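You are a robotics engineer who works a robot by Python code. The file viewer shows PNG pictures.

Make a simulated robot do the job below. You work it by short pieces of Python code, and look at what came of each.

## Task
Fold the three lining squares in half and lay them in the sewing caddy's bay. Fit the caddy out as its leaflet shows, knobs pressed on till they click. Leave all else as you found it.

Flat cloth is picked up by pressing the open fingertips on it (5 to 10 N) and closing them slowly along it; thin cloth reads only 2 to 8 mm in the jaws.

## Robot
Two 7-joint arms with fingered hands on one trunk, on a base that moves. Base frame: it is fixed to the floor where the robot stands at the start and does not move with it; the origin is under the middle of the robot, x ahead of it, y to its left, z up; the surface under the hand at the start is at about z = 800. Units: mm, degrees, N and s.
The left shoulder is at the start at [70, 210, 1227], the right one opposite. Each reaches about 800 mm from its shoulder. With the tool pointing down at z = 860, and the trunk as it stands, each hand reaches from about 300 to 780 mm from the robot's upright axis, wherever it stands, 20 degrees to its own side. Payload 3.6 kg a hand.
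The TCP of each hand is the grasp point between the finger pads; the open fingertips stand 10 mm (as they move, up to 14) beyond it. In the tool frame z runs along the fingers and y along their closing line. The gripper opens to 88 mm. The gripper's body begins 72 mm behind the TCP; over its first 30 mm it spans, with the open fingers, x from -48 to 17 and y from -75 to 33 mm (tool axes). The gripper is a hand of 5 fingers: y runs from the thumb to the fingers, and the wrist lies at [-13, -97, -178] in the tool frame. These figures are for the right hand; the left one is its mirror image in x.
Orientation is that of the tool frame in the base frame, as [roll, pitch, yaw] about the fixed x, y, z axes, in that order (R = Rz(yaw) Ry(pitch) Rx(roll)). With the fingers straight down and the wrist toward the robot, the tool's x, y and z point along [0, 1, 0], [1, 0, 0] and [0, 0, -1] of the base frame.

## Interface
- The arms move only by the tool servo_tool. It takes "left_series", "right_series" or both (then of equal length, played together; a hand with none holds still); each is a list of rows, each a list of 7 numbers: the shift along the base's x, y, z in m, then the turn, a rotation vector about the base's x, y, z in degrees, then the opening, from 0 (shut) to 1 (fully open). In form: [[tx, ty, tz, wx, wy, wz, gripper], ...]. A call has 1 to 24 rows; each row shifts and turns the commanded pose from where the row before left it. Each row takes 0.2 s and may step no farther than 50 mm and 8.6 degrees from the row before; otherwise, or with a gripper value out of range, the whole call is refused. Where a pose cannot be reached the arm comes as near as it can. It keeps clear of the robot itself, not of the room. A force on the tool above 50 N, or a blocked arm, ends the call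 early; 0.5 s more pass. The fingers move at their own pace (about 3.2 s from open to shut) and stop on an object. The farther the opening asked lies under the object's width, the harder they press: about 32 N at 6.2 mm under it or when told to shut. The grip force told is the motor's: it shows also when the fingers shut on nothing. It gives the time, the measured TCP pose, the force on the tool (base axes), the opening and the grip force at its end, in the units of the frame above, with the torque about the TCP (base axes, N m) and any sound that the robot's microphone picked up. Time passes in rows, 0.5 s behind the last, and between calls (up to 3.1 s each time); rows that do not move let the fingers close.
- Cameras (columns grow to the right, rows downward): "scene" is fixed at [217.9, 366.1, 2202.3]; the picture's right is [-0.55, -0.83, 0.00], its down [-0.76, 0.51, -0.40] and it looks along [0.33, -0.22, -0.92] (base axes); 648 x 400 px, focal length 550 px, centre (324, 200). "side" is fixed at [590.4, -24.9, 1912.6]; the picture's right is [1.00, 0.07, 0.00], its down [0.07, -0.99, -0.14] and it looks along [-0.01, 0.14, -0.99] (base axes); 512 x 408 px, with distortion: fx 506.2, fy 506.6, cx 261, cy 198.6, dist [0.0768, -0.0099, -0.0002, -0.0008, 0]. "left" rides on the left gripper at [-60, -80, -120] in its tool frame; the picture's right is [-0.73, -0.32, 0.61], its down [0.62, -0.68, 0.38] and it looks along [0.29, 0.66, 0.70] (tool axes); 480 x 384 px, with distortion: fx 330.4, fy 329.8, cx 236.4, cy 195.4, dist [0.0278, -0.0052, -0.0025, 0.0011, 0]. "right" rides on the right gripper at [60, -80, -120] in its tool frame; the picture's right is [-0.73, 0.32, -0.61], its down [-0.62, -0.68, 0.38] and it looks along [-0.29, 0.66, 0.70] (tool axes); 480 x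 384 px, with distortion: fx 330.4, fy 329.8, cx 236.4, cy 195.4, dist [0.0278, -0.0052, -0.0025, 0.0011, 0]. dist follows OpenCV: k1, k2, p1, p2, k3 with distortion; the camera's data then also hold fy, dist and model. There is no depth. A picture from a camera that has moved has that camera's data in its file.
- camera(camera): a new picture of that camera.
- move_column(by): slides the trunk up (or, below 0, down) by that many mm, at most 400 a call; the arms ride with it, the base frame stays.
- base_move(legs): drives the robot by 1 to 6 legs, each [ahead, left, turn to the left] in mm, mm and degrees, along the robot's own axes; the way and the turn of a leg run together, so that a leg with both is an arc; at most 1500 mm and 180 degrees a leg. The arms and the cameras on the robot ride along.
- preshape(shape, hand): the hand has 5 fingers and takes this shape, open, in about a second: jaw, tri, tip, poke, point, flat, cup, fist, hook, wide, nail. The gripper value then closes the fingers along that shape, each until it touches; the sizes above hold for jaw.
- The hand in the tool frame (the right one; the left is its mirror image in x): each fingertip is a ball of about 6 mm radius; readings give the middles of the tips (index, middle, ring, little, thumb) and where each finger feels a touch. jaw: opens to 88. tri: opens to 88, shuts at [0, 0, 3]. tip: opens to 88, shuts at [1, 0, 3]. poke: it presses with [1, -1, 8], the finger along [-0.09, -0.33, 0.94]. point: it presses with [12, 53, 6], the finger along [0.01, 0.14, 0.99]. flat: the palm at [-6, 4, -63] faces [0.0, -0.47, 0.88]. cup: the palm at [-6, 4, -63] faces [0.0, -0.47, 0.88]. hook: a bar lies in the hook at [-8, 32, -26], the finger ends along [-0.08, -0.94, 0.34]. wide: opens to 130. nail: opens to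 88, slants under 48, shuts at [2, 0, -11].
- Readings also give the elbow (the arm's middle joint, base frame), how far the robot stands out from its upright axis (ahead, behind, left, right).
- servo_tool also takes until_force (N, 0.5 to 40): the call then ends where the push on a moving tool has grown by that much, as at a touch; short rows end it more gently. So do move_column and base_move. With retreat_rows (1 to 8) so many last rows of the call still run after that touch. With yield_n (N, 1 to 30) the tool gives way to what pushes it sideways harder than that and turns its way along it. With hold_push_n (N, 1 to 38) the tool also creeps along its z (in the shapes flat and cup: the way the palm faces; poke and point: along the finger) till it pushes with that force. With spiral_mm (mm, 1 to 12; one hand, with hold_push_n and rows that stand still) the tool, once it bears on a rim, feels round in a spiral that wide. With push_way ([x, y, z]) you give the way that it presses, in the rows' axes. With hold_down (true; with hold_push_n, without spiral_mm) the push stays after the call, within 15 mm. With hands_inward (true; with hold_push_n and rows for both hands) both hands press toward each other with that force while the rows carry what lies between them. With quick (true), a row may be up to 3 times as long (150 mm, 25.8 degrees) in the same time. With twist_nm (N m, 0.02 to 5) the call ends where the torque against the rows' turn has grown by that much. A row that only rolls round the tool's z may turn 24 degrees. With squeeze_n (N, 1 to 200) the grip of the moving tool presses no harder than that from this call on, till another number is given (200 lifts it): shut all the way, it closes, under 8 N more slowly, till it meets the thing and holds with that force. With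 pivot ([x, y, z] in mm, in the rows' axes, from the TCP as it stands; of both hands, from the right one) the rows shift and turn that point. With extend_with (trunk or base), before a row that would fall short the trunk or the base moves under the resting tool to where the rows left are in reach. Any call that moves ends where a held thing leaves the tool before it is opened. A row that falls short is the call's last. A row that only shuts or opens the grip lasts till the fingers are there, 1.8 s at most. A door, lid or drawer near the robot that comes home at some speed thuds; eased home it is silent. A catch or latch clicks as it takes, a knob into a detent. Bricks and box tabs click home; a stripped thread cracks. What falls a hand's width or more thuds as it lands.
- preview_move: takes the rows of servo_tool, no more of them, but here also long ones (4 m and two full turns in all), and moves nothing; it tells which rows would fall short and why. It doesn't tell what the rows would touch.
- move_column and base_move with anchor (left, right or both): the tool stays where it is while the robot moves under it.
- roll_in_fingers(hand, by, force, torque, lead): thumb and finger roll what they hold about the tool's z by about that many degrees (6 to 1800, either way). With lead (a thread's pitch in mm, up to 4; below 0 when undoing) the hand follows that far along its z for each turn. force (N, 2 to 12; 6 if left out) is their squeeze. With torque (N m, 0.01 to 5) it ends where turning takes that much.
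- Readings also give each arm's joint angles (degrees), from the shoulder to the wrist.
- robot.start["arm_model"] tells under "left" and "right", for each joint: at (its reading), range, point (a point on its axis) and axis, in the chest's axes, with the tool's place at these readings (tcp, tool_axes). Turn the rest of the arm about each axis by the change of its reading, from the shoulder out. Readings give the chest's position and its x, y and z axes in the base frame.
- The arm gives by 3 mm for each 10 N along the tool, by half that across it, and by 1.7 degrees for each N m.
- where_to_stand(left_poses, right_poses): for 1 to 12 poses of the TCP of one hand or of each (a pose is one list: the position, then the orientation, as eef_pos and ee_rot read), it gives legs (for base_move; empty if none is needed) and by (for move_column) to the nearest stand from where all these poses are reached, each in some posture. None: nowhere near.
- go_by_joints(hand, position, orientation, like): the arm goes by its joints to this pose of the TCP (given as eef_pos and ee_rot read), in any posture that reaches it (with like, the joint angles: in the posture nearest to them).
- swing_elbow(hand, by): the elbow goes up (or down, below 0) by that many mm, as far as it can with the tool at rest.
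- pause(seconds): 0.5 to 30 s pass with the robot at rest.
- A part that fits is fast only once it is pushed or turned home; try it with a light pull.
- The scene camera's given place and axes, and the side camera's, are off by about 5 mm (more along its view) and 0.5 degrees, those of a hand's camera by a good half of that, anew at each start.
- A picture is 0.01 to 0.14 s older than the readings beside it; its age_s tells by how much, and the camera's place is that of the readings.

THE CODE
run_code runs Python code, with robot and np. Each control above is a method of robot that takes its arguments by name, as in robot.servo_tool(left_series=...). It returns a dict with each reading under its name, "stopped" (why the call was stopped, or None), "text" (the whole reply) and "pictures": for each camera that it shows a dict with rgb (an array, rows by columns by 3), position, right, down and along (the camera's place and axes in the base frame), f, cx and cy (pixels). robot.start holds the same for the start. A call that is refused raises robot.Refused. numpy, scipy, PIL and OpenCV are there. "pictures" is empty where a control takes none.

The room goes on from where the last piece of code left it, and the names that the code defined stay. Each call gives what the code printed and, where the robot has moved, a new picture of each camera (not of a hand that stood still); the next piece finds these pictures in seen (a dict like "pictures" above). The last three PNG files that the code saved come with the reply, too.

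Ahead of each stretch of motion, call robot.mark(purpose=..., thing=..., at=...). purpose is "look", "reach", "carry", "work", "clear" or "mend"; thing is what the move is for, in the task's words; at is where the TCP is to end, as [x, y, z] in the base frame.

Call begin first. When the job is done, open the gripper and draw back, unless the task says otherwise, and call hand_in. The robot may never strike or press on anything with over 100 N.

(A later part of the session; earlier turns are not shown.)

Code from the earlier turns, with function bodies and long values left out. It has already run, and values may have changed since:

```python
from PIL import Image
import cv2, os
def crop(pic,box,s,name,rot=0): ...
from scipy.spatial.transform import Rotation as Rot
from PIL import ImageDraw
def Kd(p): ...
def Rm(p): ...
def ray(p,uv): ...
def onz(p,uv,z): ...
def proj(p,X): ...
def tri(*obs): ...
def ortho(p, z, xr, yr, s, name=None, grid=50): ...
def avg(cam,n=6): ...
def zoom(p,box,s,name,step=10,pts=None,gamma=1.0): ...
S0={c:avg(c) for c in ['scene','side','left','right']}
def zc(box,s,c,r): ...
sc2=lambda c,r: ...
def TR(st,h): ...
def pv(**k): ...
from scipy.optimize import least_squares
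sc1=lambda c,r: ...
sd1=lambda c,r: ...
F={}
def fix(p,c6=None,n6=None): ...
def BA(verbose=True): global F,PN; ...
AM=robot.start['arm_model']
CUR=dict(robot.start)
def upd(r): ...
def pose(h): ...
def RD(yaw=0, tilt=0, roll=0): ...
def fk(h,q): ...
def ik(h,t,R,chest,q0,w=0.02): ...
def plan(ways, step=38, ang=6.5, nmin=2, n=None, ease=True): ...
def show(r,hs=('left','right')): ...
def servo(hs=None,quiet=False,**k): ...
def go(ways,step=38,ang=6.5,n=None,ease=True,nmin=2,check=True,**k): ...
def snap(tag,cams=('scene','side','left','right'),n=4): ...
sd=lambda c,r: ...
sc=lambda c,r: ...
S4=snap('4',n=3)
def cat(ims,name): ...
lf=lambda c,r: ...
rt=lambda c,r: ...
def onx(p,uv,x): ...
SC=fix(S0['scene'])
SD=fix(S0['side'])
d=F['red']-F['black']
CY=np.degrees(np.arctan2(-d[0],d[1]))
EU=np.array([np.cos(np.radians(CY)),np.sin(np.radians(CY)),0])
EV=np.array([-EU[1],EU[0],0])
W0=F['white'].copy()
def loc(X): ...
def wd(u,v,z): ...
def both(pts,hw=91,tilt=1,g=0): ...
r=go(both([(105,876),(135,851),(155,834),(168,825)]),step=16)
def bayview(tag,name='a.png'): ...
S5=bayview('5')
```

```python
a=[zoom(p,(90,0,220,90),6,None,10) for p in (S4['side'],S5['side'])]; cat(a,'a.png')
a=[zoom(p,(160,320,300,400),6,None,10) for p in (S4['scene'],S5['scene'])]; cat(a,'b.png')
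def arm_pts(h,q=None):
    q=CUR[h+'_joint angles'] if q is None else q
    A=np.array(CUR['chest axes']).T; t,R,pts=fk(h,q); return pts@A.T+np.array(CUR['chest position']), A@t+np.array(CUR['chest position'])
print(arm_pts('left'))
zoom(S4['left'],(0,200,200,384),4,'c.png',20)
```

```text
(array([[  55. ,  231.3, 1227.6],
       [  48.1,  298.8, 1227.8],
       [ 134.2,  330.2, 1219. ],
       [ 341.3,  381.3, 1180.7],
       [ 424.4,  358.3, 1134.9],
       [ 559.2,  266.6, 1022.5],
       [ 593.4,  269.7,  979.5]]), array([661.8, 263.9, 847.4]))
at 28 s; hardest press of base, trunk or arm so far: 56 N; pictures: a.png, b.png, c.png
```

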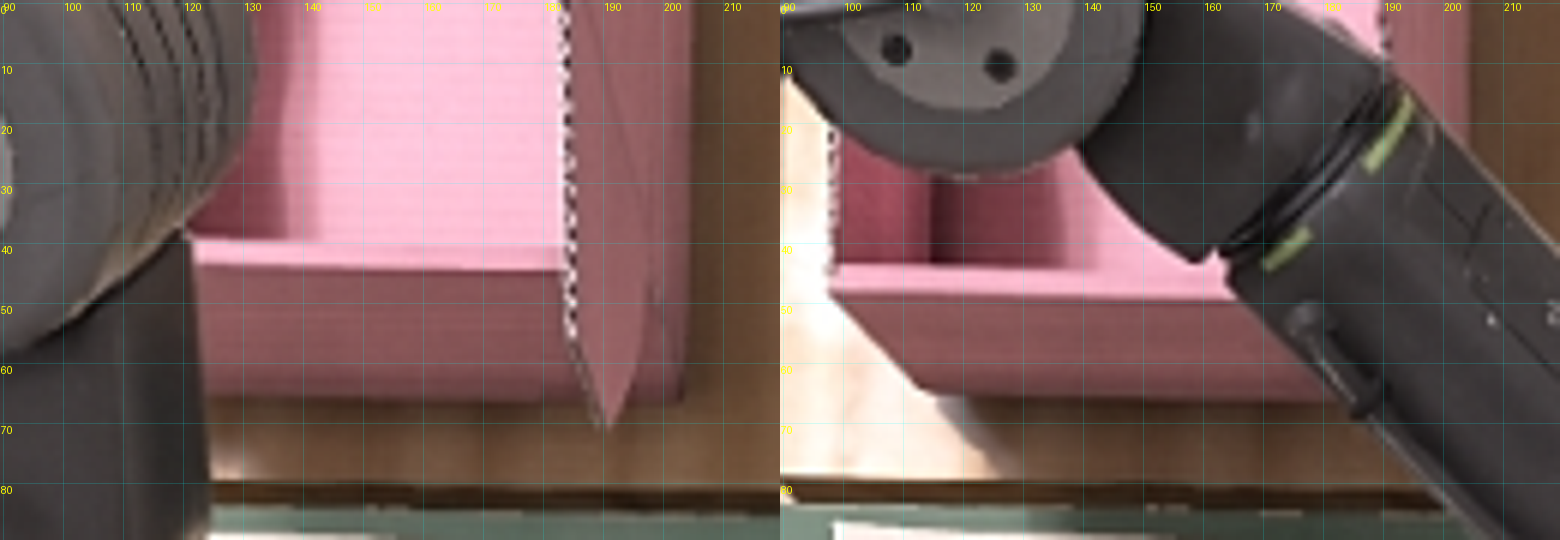

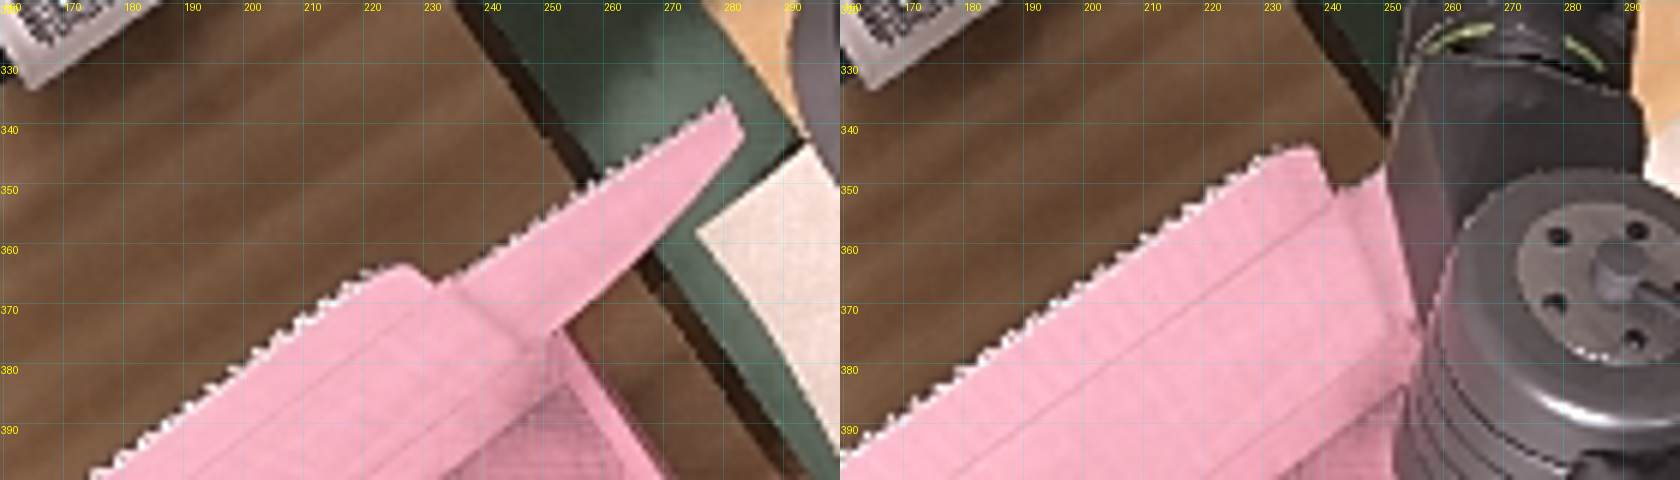

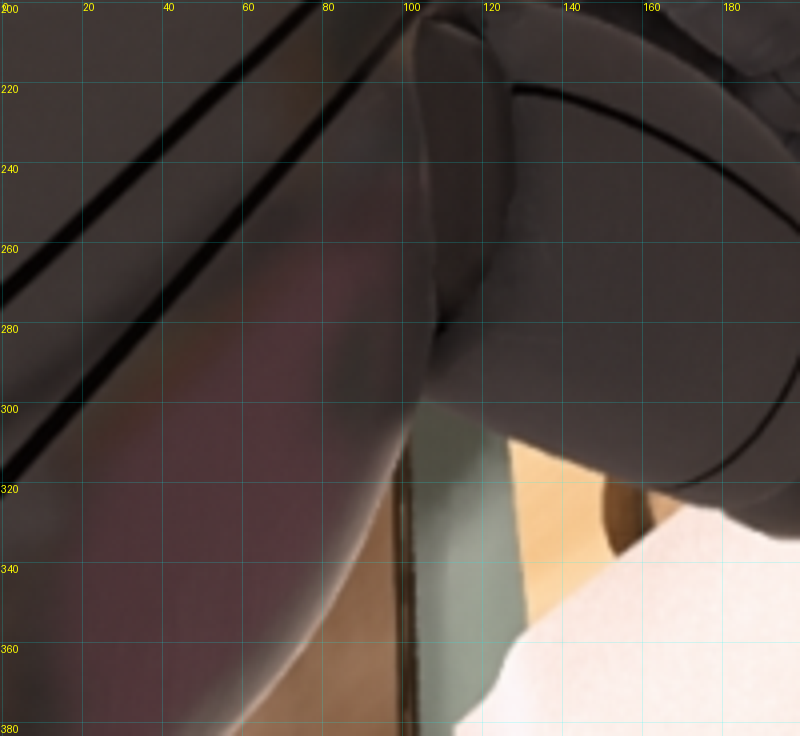

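```python
SC=fix(S4['scene']);SD=fix(S4['side'])
print('top',tri((SD,(185,57)),(SC,(280,335.7))),'low',tri((SD,(191,71)),(SC,(283.3,342))))
for z in (1050,1080,1110): print(z,onz(SC,(280,335.7),z),onz(SC,(232,367),z),onz(SC,(227,363.5),z+40),onz(SD,(185,57),z),onz(SD,(183.5,0),z))
def swivel(h,t,R,chest_pos,A,q0,zel):
    lo,hi=np.array(AM[h]['range']).T
    def f(q):
        p,Rq,pts=fk(h,q); return np.r_[A@p+chest_pos-t,np.degrees(Rot.from_matrix(A@Rq@R.T).as_rotvec())*3,0.3*((A@pts[3]+chest_pos)[2]-zel)]
    s=least_squares(f,np.clip(q0,lo+.01,hi-.01),bounds=(lo,hi)); return s.x,np.linalg.norm(s.fun[:6]),fk(h,s.x)[2]@A.T+chest_pos
A=np.array(CUR['chest axes']).T; cp=np.array(CUR['chest position'])
for tz in (845,825):
  for zel in (1150,1180,1200,1220,1240):
    q,e,pts=swivel('left',wd(165,91,tz),RD(CY,1),cp,A,np.array(CUR['left_joint angles']),zel)
    f=(435-pts[4][0])/(pts[5][0]-pts[4][0]); print(tz,zel,q.round(0),round(e,1),pts[3],'at x435',pts[4]+f*(pts[5]-pts[4]))
```

```text
top (array([ 434.6,  336.9, 1069.9]), array([1.6, 1.6])) low (array([ 434.1,  337.8, 1002.1]), array([0.7, 0.7]))
1050 [ 439.7  337.4 1050. ] [ 440.8  450.7 1050. ] [ 444.3  452.6 1090. ] [ 429.8  344.3 1050. ] [ 417.8  450.7 1050. ]
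1080 [ 434.   338.2 1080. ] [ 435.   448.5 1080. ] [ 438.2  450.3 1120. ] [ 435.3  331.5 1080. ] [ 423.7  434.2 1080. ]
1110 [ 428.3  339.  1110. ] [ 429.3  446.3 1110. ] [ 432.2  447.9 1150. ] [ 440.9  318.7 1110. ] [ 429.7  417.8 1110. ]
845 1150 [  77.   17. -110.   54.   56.  -38.   63.] 0.0 [ 331.6  391.2 1150. ] at x435 [ 435.   359.6 1100. ]
845 1180 [  84.   13. -129.   54.   67.  -30.   70.] 0.0 [ 342.8  375.2 1180. ] at x435 [ 435.   352.5 1129.1]
845 1200 [  89.    8. -143.   54.   76.  -23.   75.] 0.0 [ 349.8  354.9 1200. ] at x435 [ 435.   339.1 1150.5]
845 1220 [  91.    7. -147.   55.   77.  -22.   77.] 1.6 [ 351.1  350.3 1206.2] at x435 [ 435.   335.4 1156.2]
845 1240 [  91.    7. -147.   56.   75.  -22.   79.] 3.5 [ 351.1  351.8 1208.6] at x435 [ 435.   336.1 1157.6]
825 1150 [  78.   13. -119.   50.   61.  -32.   65.] 0.0 [ 336.2  375.6 1150. ] at x435 [ 435.   351.4 1096.4]
825 1180 [  85.    7. -142.   50.   75.  -23.   74.] 0.0 [ 348.2  350.2 1180. ] at x435 [ 435.   335.8 1128.9]
825 1200 [  87.    6. -147.   51.   77.  -21.   77.] 1.6 [ 350.1  344.6 1187.2] at x435 [ 435.   331.4 1136. ]
825 1220 [  87.    6. -147.   52.   75.  -21.   78.] 3.6 [ 350.2  346.4 1189.9] at x435 [ 435.   332.4 1137.7]
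825 1240 [  88.    6. -147.   53.   74.  -21.   80.] 5.5 [ 350.2  348.  1192.5] at x435 [ 435.   333.3 1139.3]
at 28 s; hardest press of base, trunk or arm so far: 56 N; pictures: none, as the robot has not moved
```

```python
robot.mark(purpose='mend',thing='left forearm off the pink box flap',at=CUR['left_eef_pos'])
r=upd(robot.swing_elbow(hand='left',by=28)); show(r)
S6=snap('6',('scene','side'),2)
a=[zoom(p,(90,0,220,90),6,None,10) for p in (S4['side'],S6['side'])]; cat(a,'a.png')
a=[zoom(p,(160,320,300,400),6,None,10) for p in (S4['scene'],S6['scene'])]; cat(a,'b.png')
print(arm_pts('left'))
```

```text
t 29.1 stopped: None chest [4.4, 86.0, 1227.8] base [-3.2, 85.0, 5.5]
  left [663.8, 265.1, 844.9] [178.6, -0.3, 94.8] F [0.0, 0.0, -0.2] M [0.0, 0.01, 0.0] w 0.0 gf 31.8 elb [350.0, 359.0, 1207.0] q [90.5, 7.9, -143.6, 58.0, 68.9, -24.9, 82.5]
  right [674.4, 88.9, 835.1] [178.8, -0.1, 95.0] F [0.7, 0.6, 0.7] M [-0.08, 0.13, -0.02] w 0.0 gf 32.0 elb [391.0, -112.9, 1157.0] q [79.3, 9.9, -118.2, 55.1, 54.2, -39.8, 76.6]
   the left forearm leant on something, up to 16 N : 
   hardest press of base, trunk or arm so far : 56 N
   stops so far : 1
(array([[  56.4,  233.2, 1228.1],
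       [  49.5,  300.7, 1228.2],
       [ 138.9,  322.7, 1228.9],
       [ 351.7,  357.3, 1207.1],
       [ 433. ,  338.4, 1156.5],
       [ 559.7,  266.9, 1022.1],
       [ 593.8,  270. ,  979. ]]), array([661.7, 264. , 846.6]))
at 29 s; hardest press of base, trunk or arm so far: 56 N; pictures: scene, side, a.png, b.png
```

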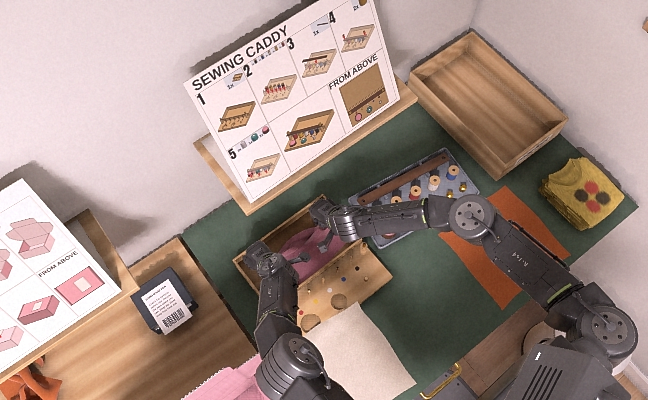

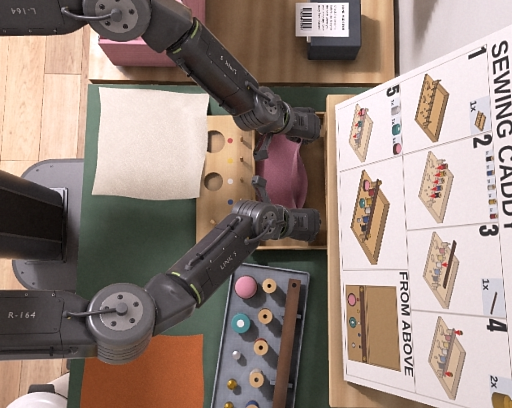

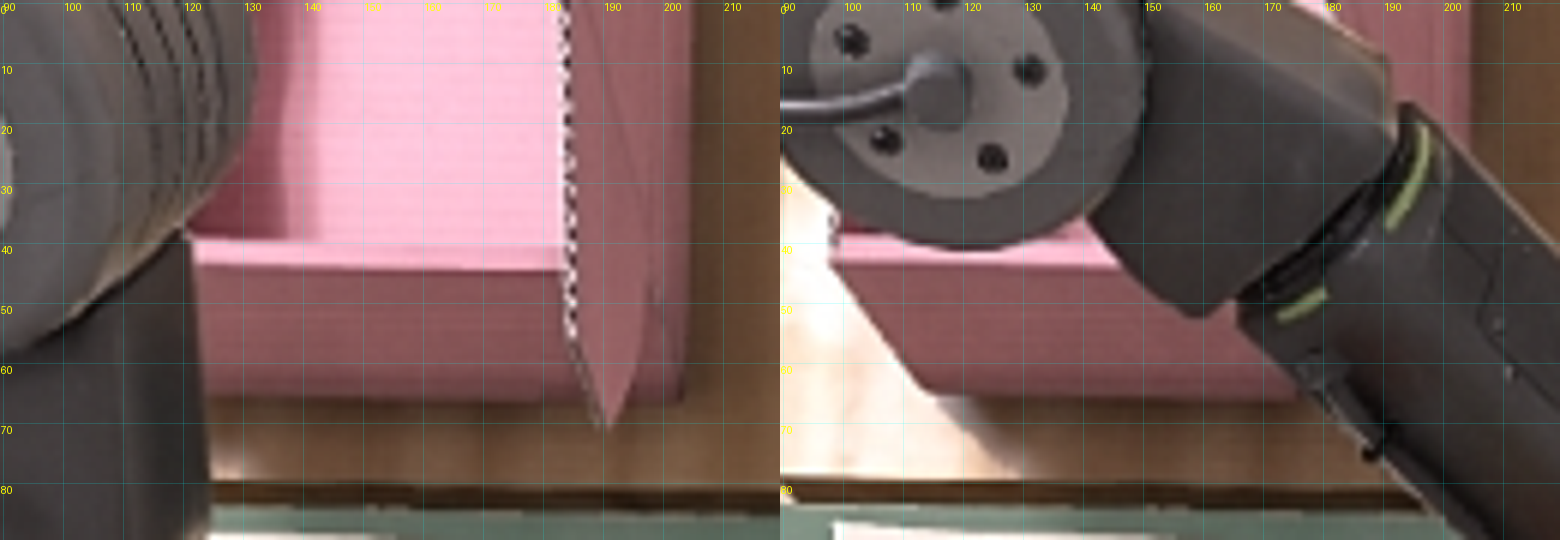

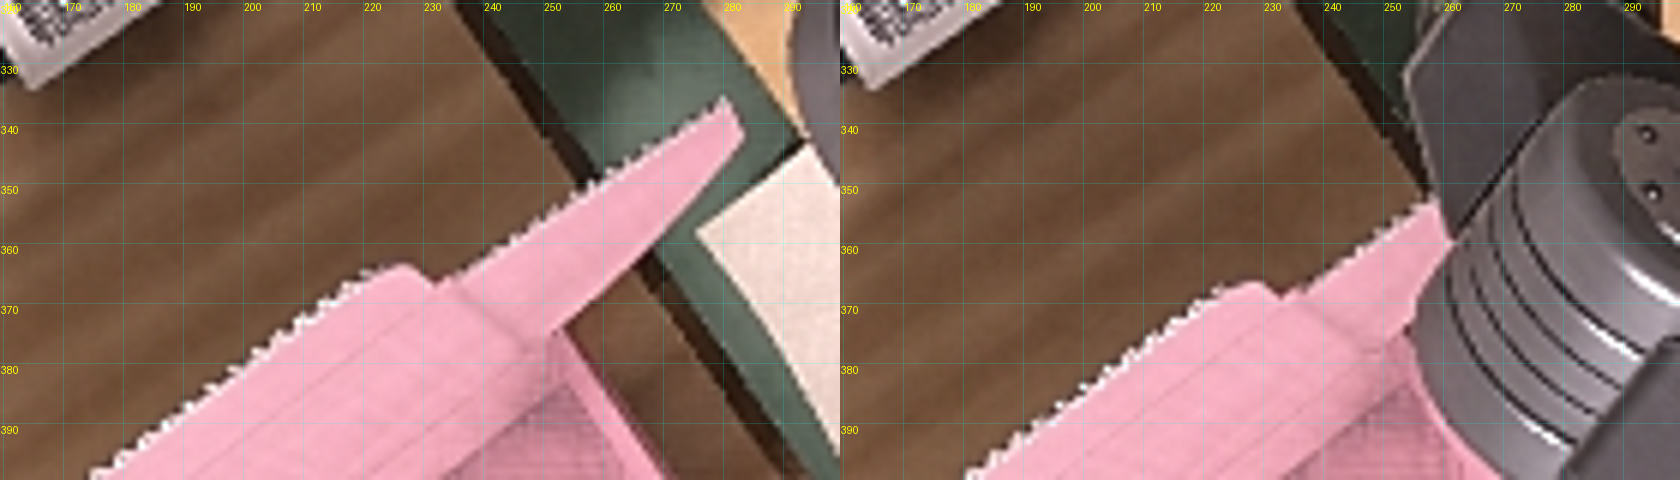

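```python
FLAP=np.array([[435,y,z] for y,z in [(337,1070),(337,1035),(337,1002)]+[(y,1072) for y in range(350,450,15)]+[(y,1115) for y in range(450,700,20)]],float)
def segd(P_,a,b):
    d=b-a; t=np.clip((P_-a)@d/(d@d),0,1); return np.linalg.norm(P_-a-t[:,None]*d,axis=1).min()
def clr(pts=None):
    if pts is None: pts=arm_pts('left')[0]
    return round(min(segd(FLAP,pts[4],pts[5]),segd(FLAP,pts[3],pts[4])-10,segd(FLAP,pts[1],pts[3]),segd(FLAP,pts[5],pts[6])),0)
print('clearance now',clr())
def base_to(x,y,hd=None,**k):
    bx,by,bh=CUR['robot x, y, heading']; hd=bh if hd is None else hd
    a=np.radians((bh+hd)/2); dx,dy=x-bx,y-by
    r=upd(robot.base_move(legs=[[dx*np.cos(a)+dy*np.sin(a),-dx*np.sin(a)+dy*np.cos(a),hd-bh]],**k)); show(r); return r
robot.mark(purpose='mend',thing='left forearm off the pink box flap',at=CUR['left_eef_pos'])
r=base_to(85,25,anchor='both'); print('clearance',clr())
```

```text
clearance now 62.0
t 32.5 stopped: None chest [94.2, 28.8, 1226.7] base [92.4, 31.3, 5.7]
  left [665.0, 266.8, 844.7] [178.7, -0.3, 94.7] F [0.3, -0.4, 0.1] M [0.04, 0.05, 0.02] w 0.0 gf 32.1 elb [407.0, 394.0, 1238.0] q [96.9, 26.8, -142.7, 88.4, 36.3, -33.2, 106.2]
  right [675.3, 90.2, 834.4] [179.2, -0.3, 94.9] F [0.2, 0.9, 1.1] M [-0.11, 0.09, -0.05] w 0.0 gf 32.0 elb [482.0, -167.0, 1163.0] q [80.7, 9.1, -118.3, 75.5, 42.2, -54.0, 96.6]
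   hardest press of base, trunk or arm so far : 56 N
   stops so far : 1
clearance 84.0
at 32 s; hardest press of base, trunk or arm so far: 56 N; pictures: scene, side
```

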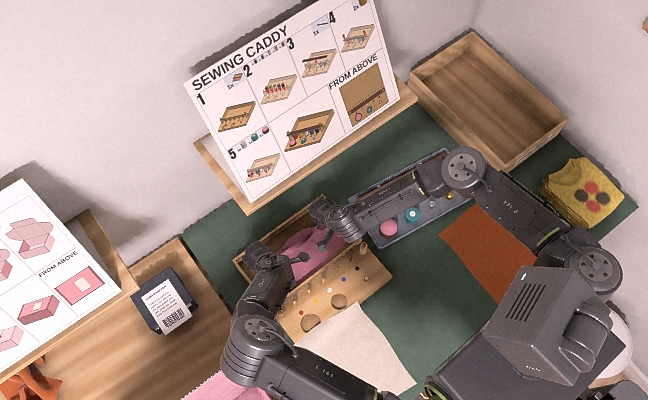

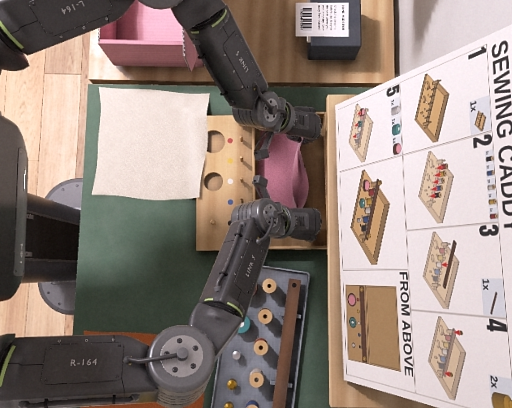

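```python
robot.mark(purpose='carry',thing='pink lining square',at=wd(171,91,826).tolist())
r=go(both([(171,826)]),step=8); print('clearance',clr())
S7=bayview('7')
```

```text
t 34.7 stopped: None chest [93.9, 28.6, 1226.6] base [92.4, 31.3, 5.7]
  left [673.1, 269.4, 827.4] [179.0, 0.1, 94.7] F [0.4, -0.4, -0.2] M [0.0, 0.05, 0.02] w 0.0 gf 32.1 elb [402.0, 401.0, 1209.0] q [90.7, 28.7, -135.9, 83.3, 37.6, -33.2, 98.6]
  right [688.8, 88.2, 826.4] [178.8, 0.0, 95.0] F [0.2, -0.1, 2.0] M [0.03, 0.17, 0.04] w 0.0 gf 32.2 elb [481.0, -160.0, 1157.0] q [79.5, 7.8, -118.7, 70.8, 42.8, -51.6, 94.5]
   left joints allow a turn about the tool's z of : [30.0, -100.0]
   right joints allow a turn about the tool's z of : [60.0, -40.0]
   the left forearm leant on something, up to 15 N : 
   hardest press of base, trunk or arm so far : 56 N
   stops so far : 1
clearance 73.0
at 35 s; hardest press of base, trunk or arm so far: 56 N; pictures: scene, right, left, side, a.png
```

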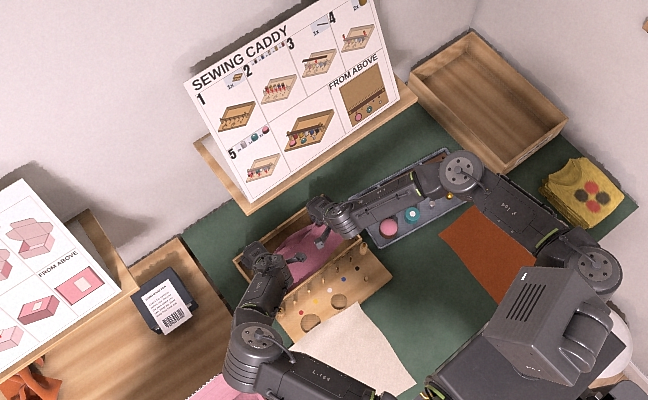

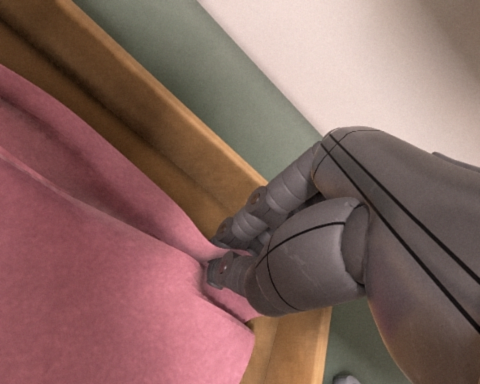

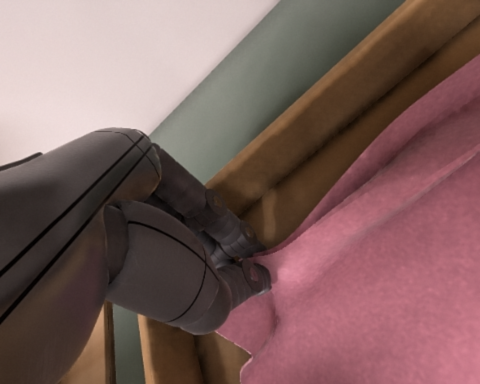

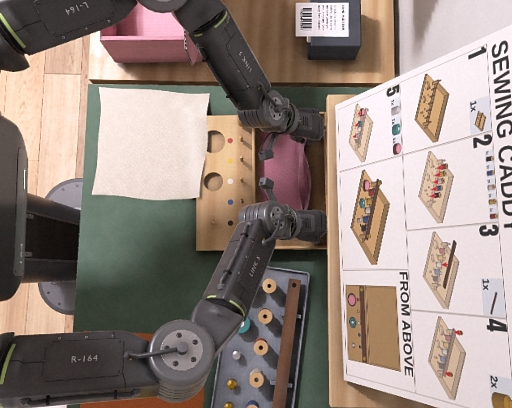

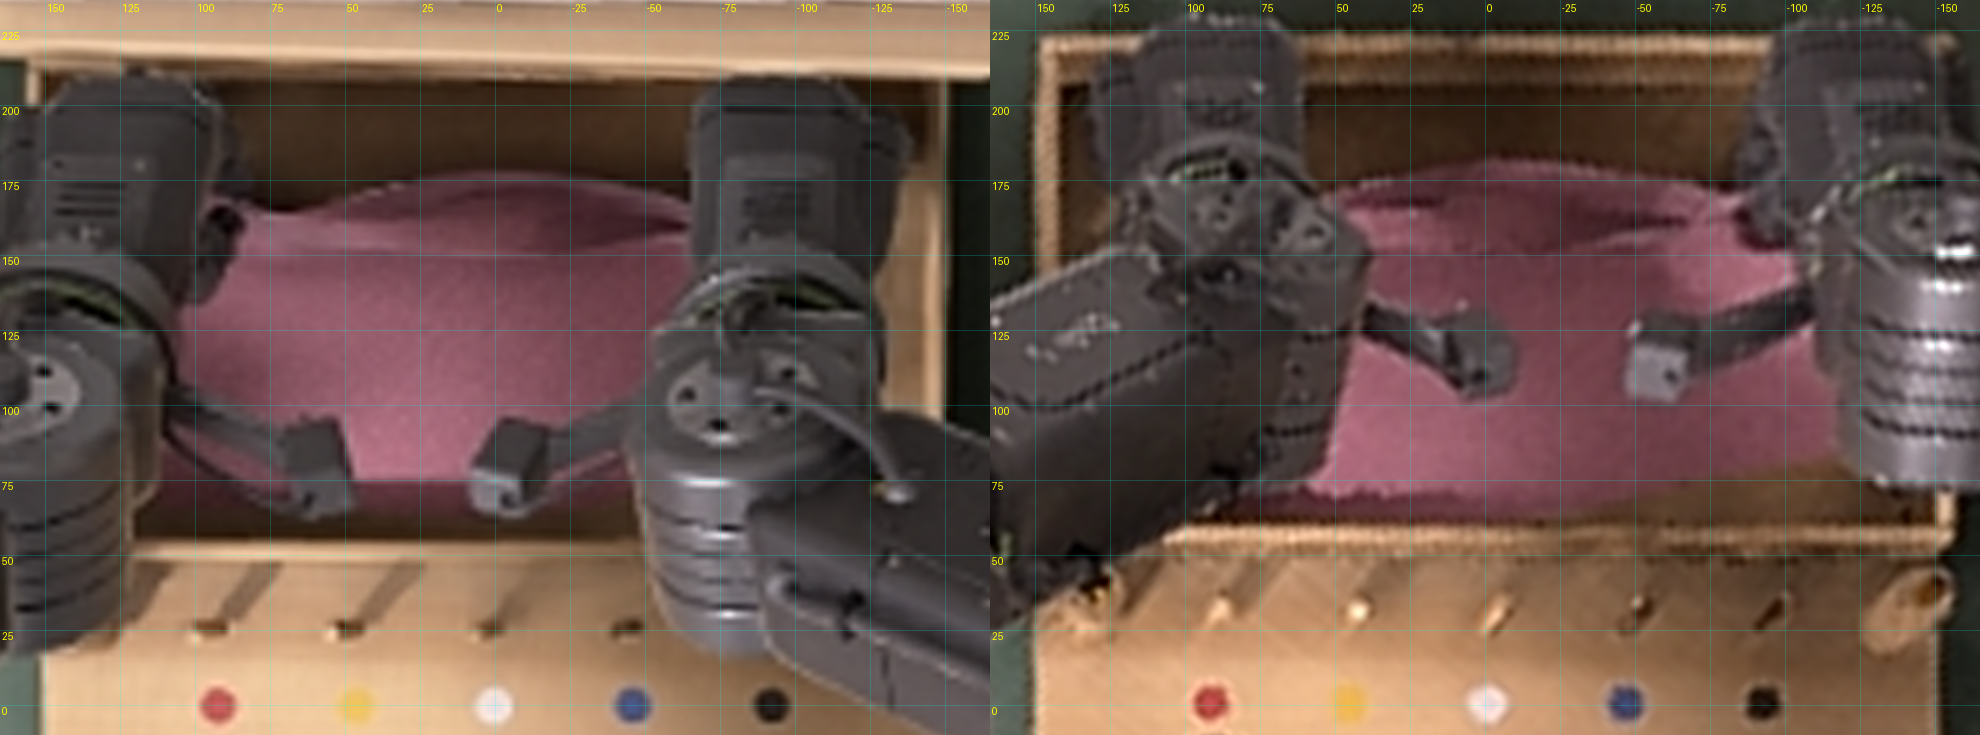

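```python
robot.mark(purpose='clear',thing='pink lining square',at=wd(140,60,930).tolist())
rows=[[0,0,0,0,0,0,.36]]
r=servo(left_series=rows,right_series=rows,quiet=True); print(r['stopped'],CUR['left_gripper_width'],CUR['right_gripper_width'])
r=go({'left':[(wd(173,90,865),None,.36),(wd(150,70,915),None,.36),(wd(60,55,950),None,.36)],
      'right':[(wd(173,-92,865),None,.36),(wd(150,-120,915),None,.36),(wd(60,-150,950),None,.36)]},step=24); print('clearance',clr())
S8=bayview('8')
a=[zoom(p,(90,0,220,90),6,None,10) for p in (S4['side'],S8['side'])]; cat(a,'b.png')
```

```text
None 32.6 31.6
t 39.5 stopped: None chest [93.4, 28.5, 1228.7] base [92.4, 31.3, 5.7]
  left [568.0, 227.2, 948.8] [179.0, 0.1, 94.7] F [0.3, 0.1, 0.2] M [-0.01, 0.06, -0.01] w 32.8 gf 0.0 elb [351.0, 464.0, 1262.0] q [102.1, 44.4, -125.1, 121.8, 39.7, -60.1, 96.8]
  right [585.4, 23.1, 949.4] [178.9, 0.0, 95.0] F [-0.5, 0.7, 1.4] M [-0.09, 0.04, -0.04] w 32.3 gf 0.1 elb [475.0, -266.0, 1247.0] q [96.3, 27.9, -116.8, 116.6, 43.2, -71.1, 104.9]
   left joints allow a turn about the tool's z of : [40.0, -120.0]
   right joints allow a turn about the tool's z of : [100.0, -60.0]
   hardest press of base, trunk or arm so far : 56 N
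   stops so far : 1
clearance 101.0
at 39 s; hardest press of base, trunk or arm so far: 56 N; pictures: scene, right, left, side, a.png, b.png
```

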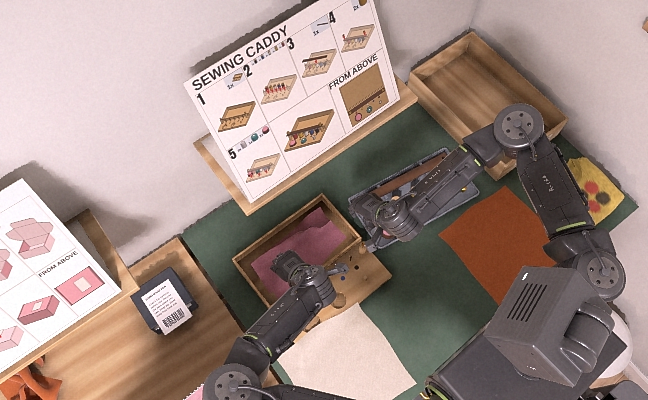

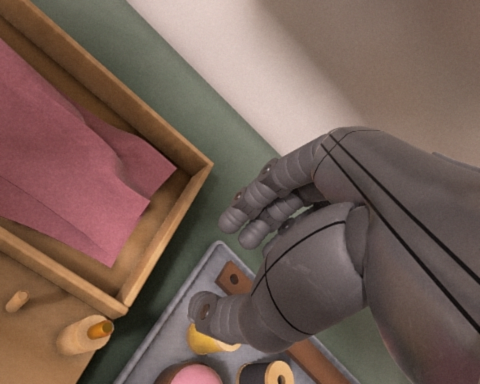

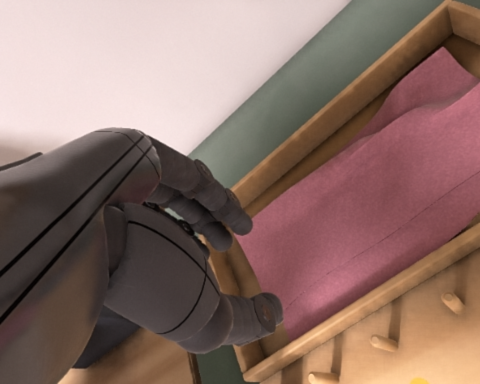

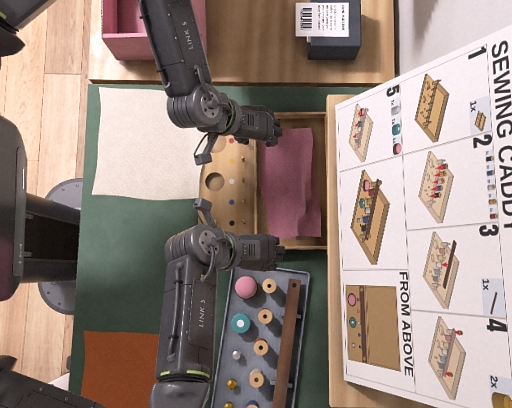

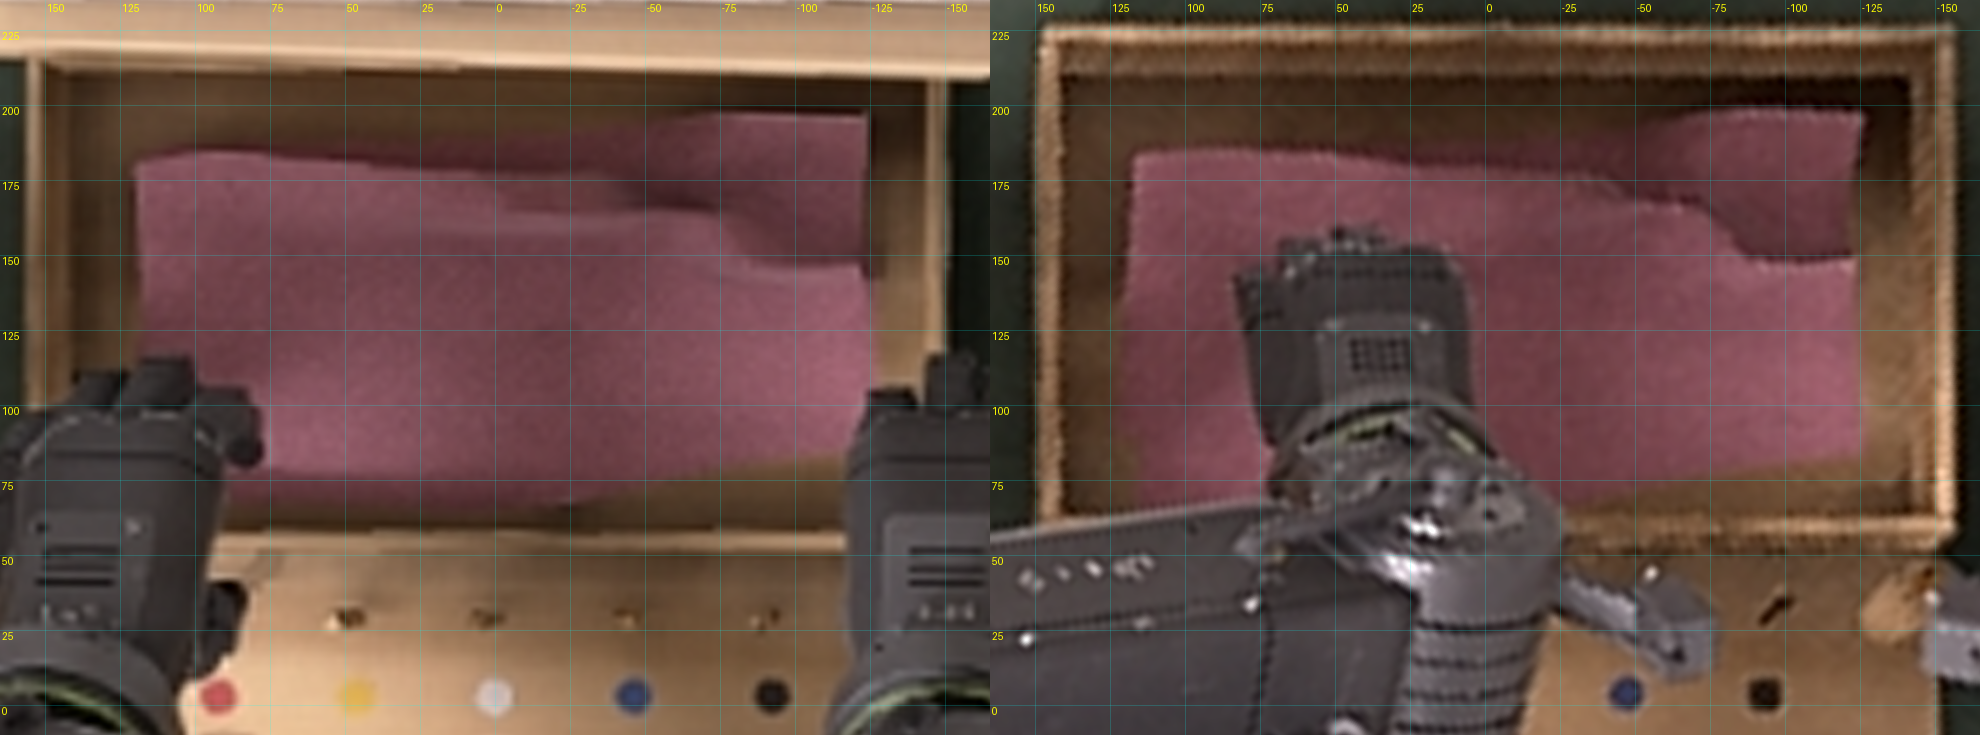

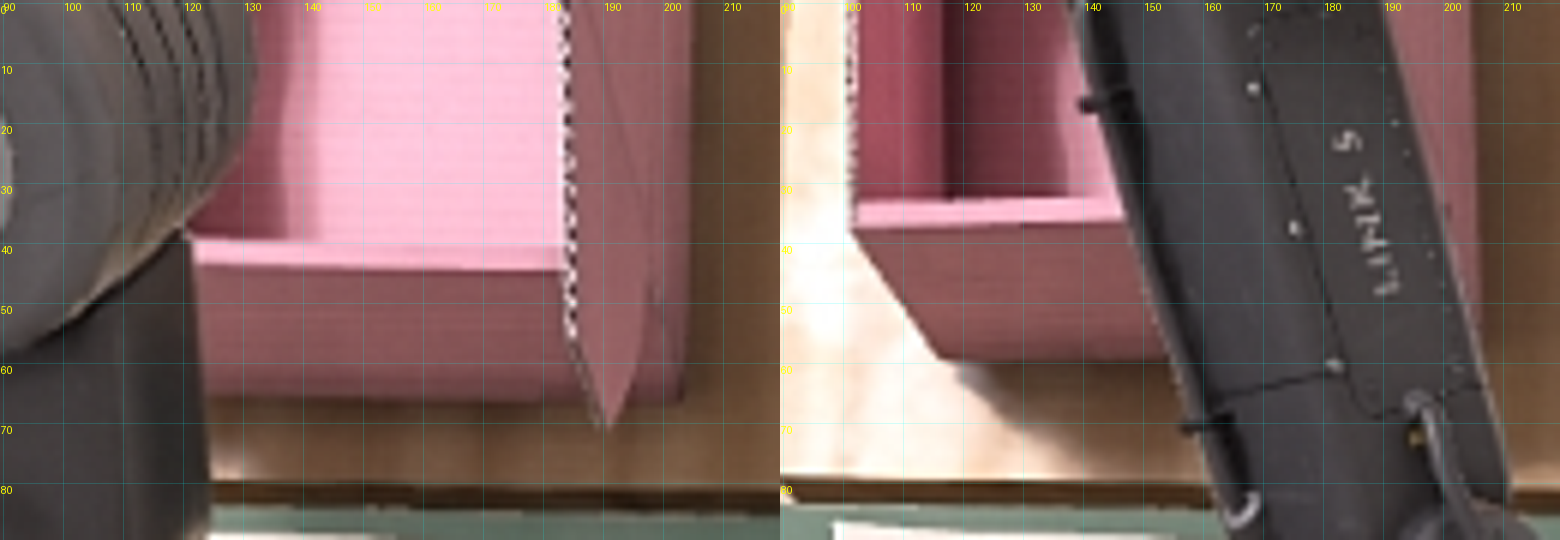

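```python
S8.update(snap('8',('left','right'),4))
def locview(p,z,ur,vr,s=4,gamma=.7,grid=25):
    us=np.arange(ur[1],ur[0],-1/s); vs=np.arange(vr[1],vr[0],-1/s); V,U=np.meshgrid(vs,us)
    X=W0+U.reshape(-1,1)*EU+V.reshape(-1,1)*EV+[0,0,z]
    uv=proj(fix(p),X).astype(np.float32); rgb=(255*(p['rgb']/255.)**gamma).astype(np.uint8)
    im=Image.fromarray(cv2.remap(np.ascontiguousarray(rgb),uv[:,0].reshape(U.shape),uv[:,1].reshape(U.shape),cv2.INTER_CUBIC))
    d=ImageDraw.Draw(im,'RGBA')
    for u in range(int(np.ceil(ur[0]/grid)*grid),int(ur[1]),grid): d.line([(0,(ur[1]-u)*s),(im.width,(ur[1]-u)*s)],fill=(0,255,255,40)); d.text((2,(ur[1]-u)*s),str(u),fill=(255,255,0,255))
    for v in range(int(np.ceil(vr[0]/grid)*grid),int(vr[1]),grid): d.line([((vr[1]-v)*s,0),((vr[1]-v)*s,im.height)],fill=(0,255,255,40)); d.text(((vr[1]-v)*s+2,2),str(v),fill=(255,255,0,255))
    return im
locview(S8['left'],814,(30,230),(-160,160)).save('a.png')
locview(S8['right'],814,(30,230),(-160,160)).save('b.png')
cat([zoom(S8['left'],(220,20,480,360),3,None,0,gamma=.7),zoom(S8['right'],(0,20,230,360),3,None,0,gamma=.7)],'c.png')
```

```text
at 39 s; hardest press of base, trunk or arm so far: 56 N; pictures: a.png, b.png, c.png
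```

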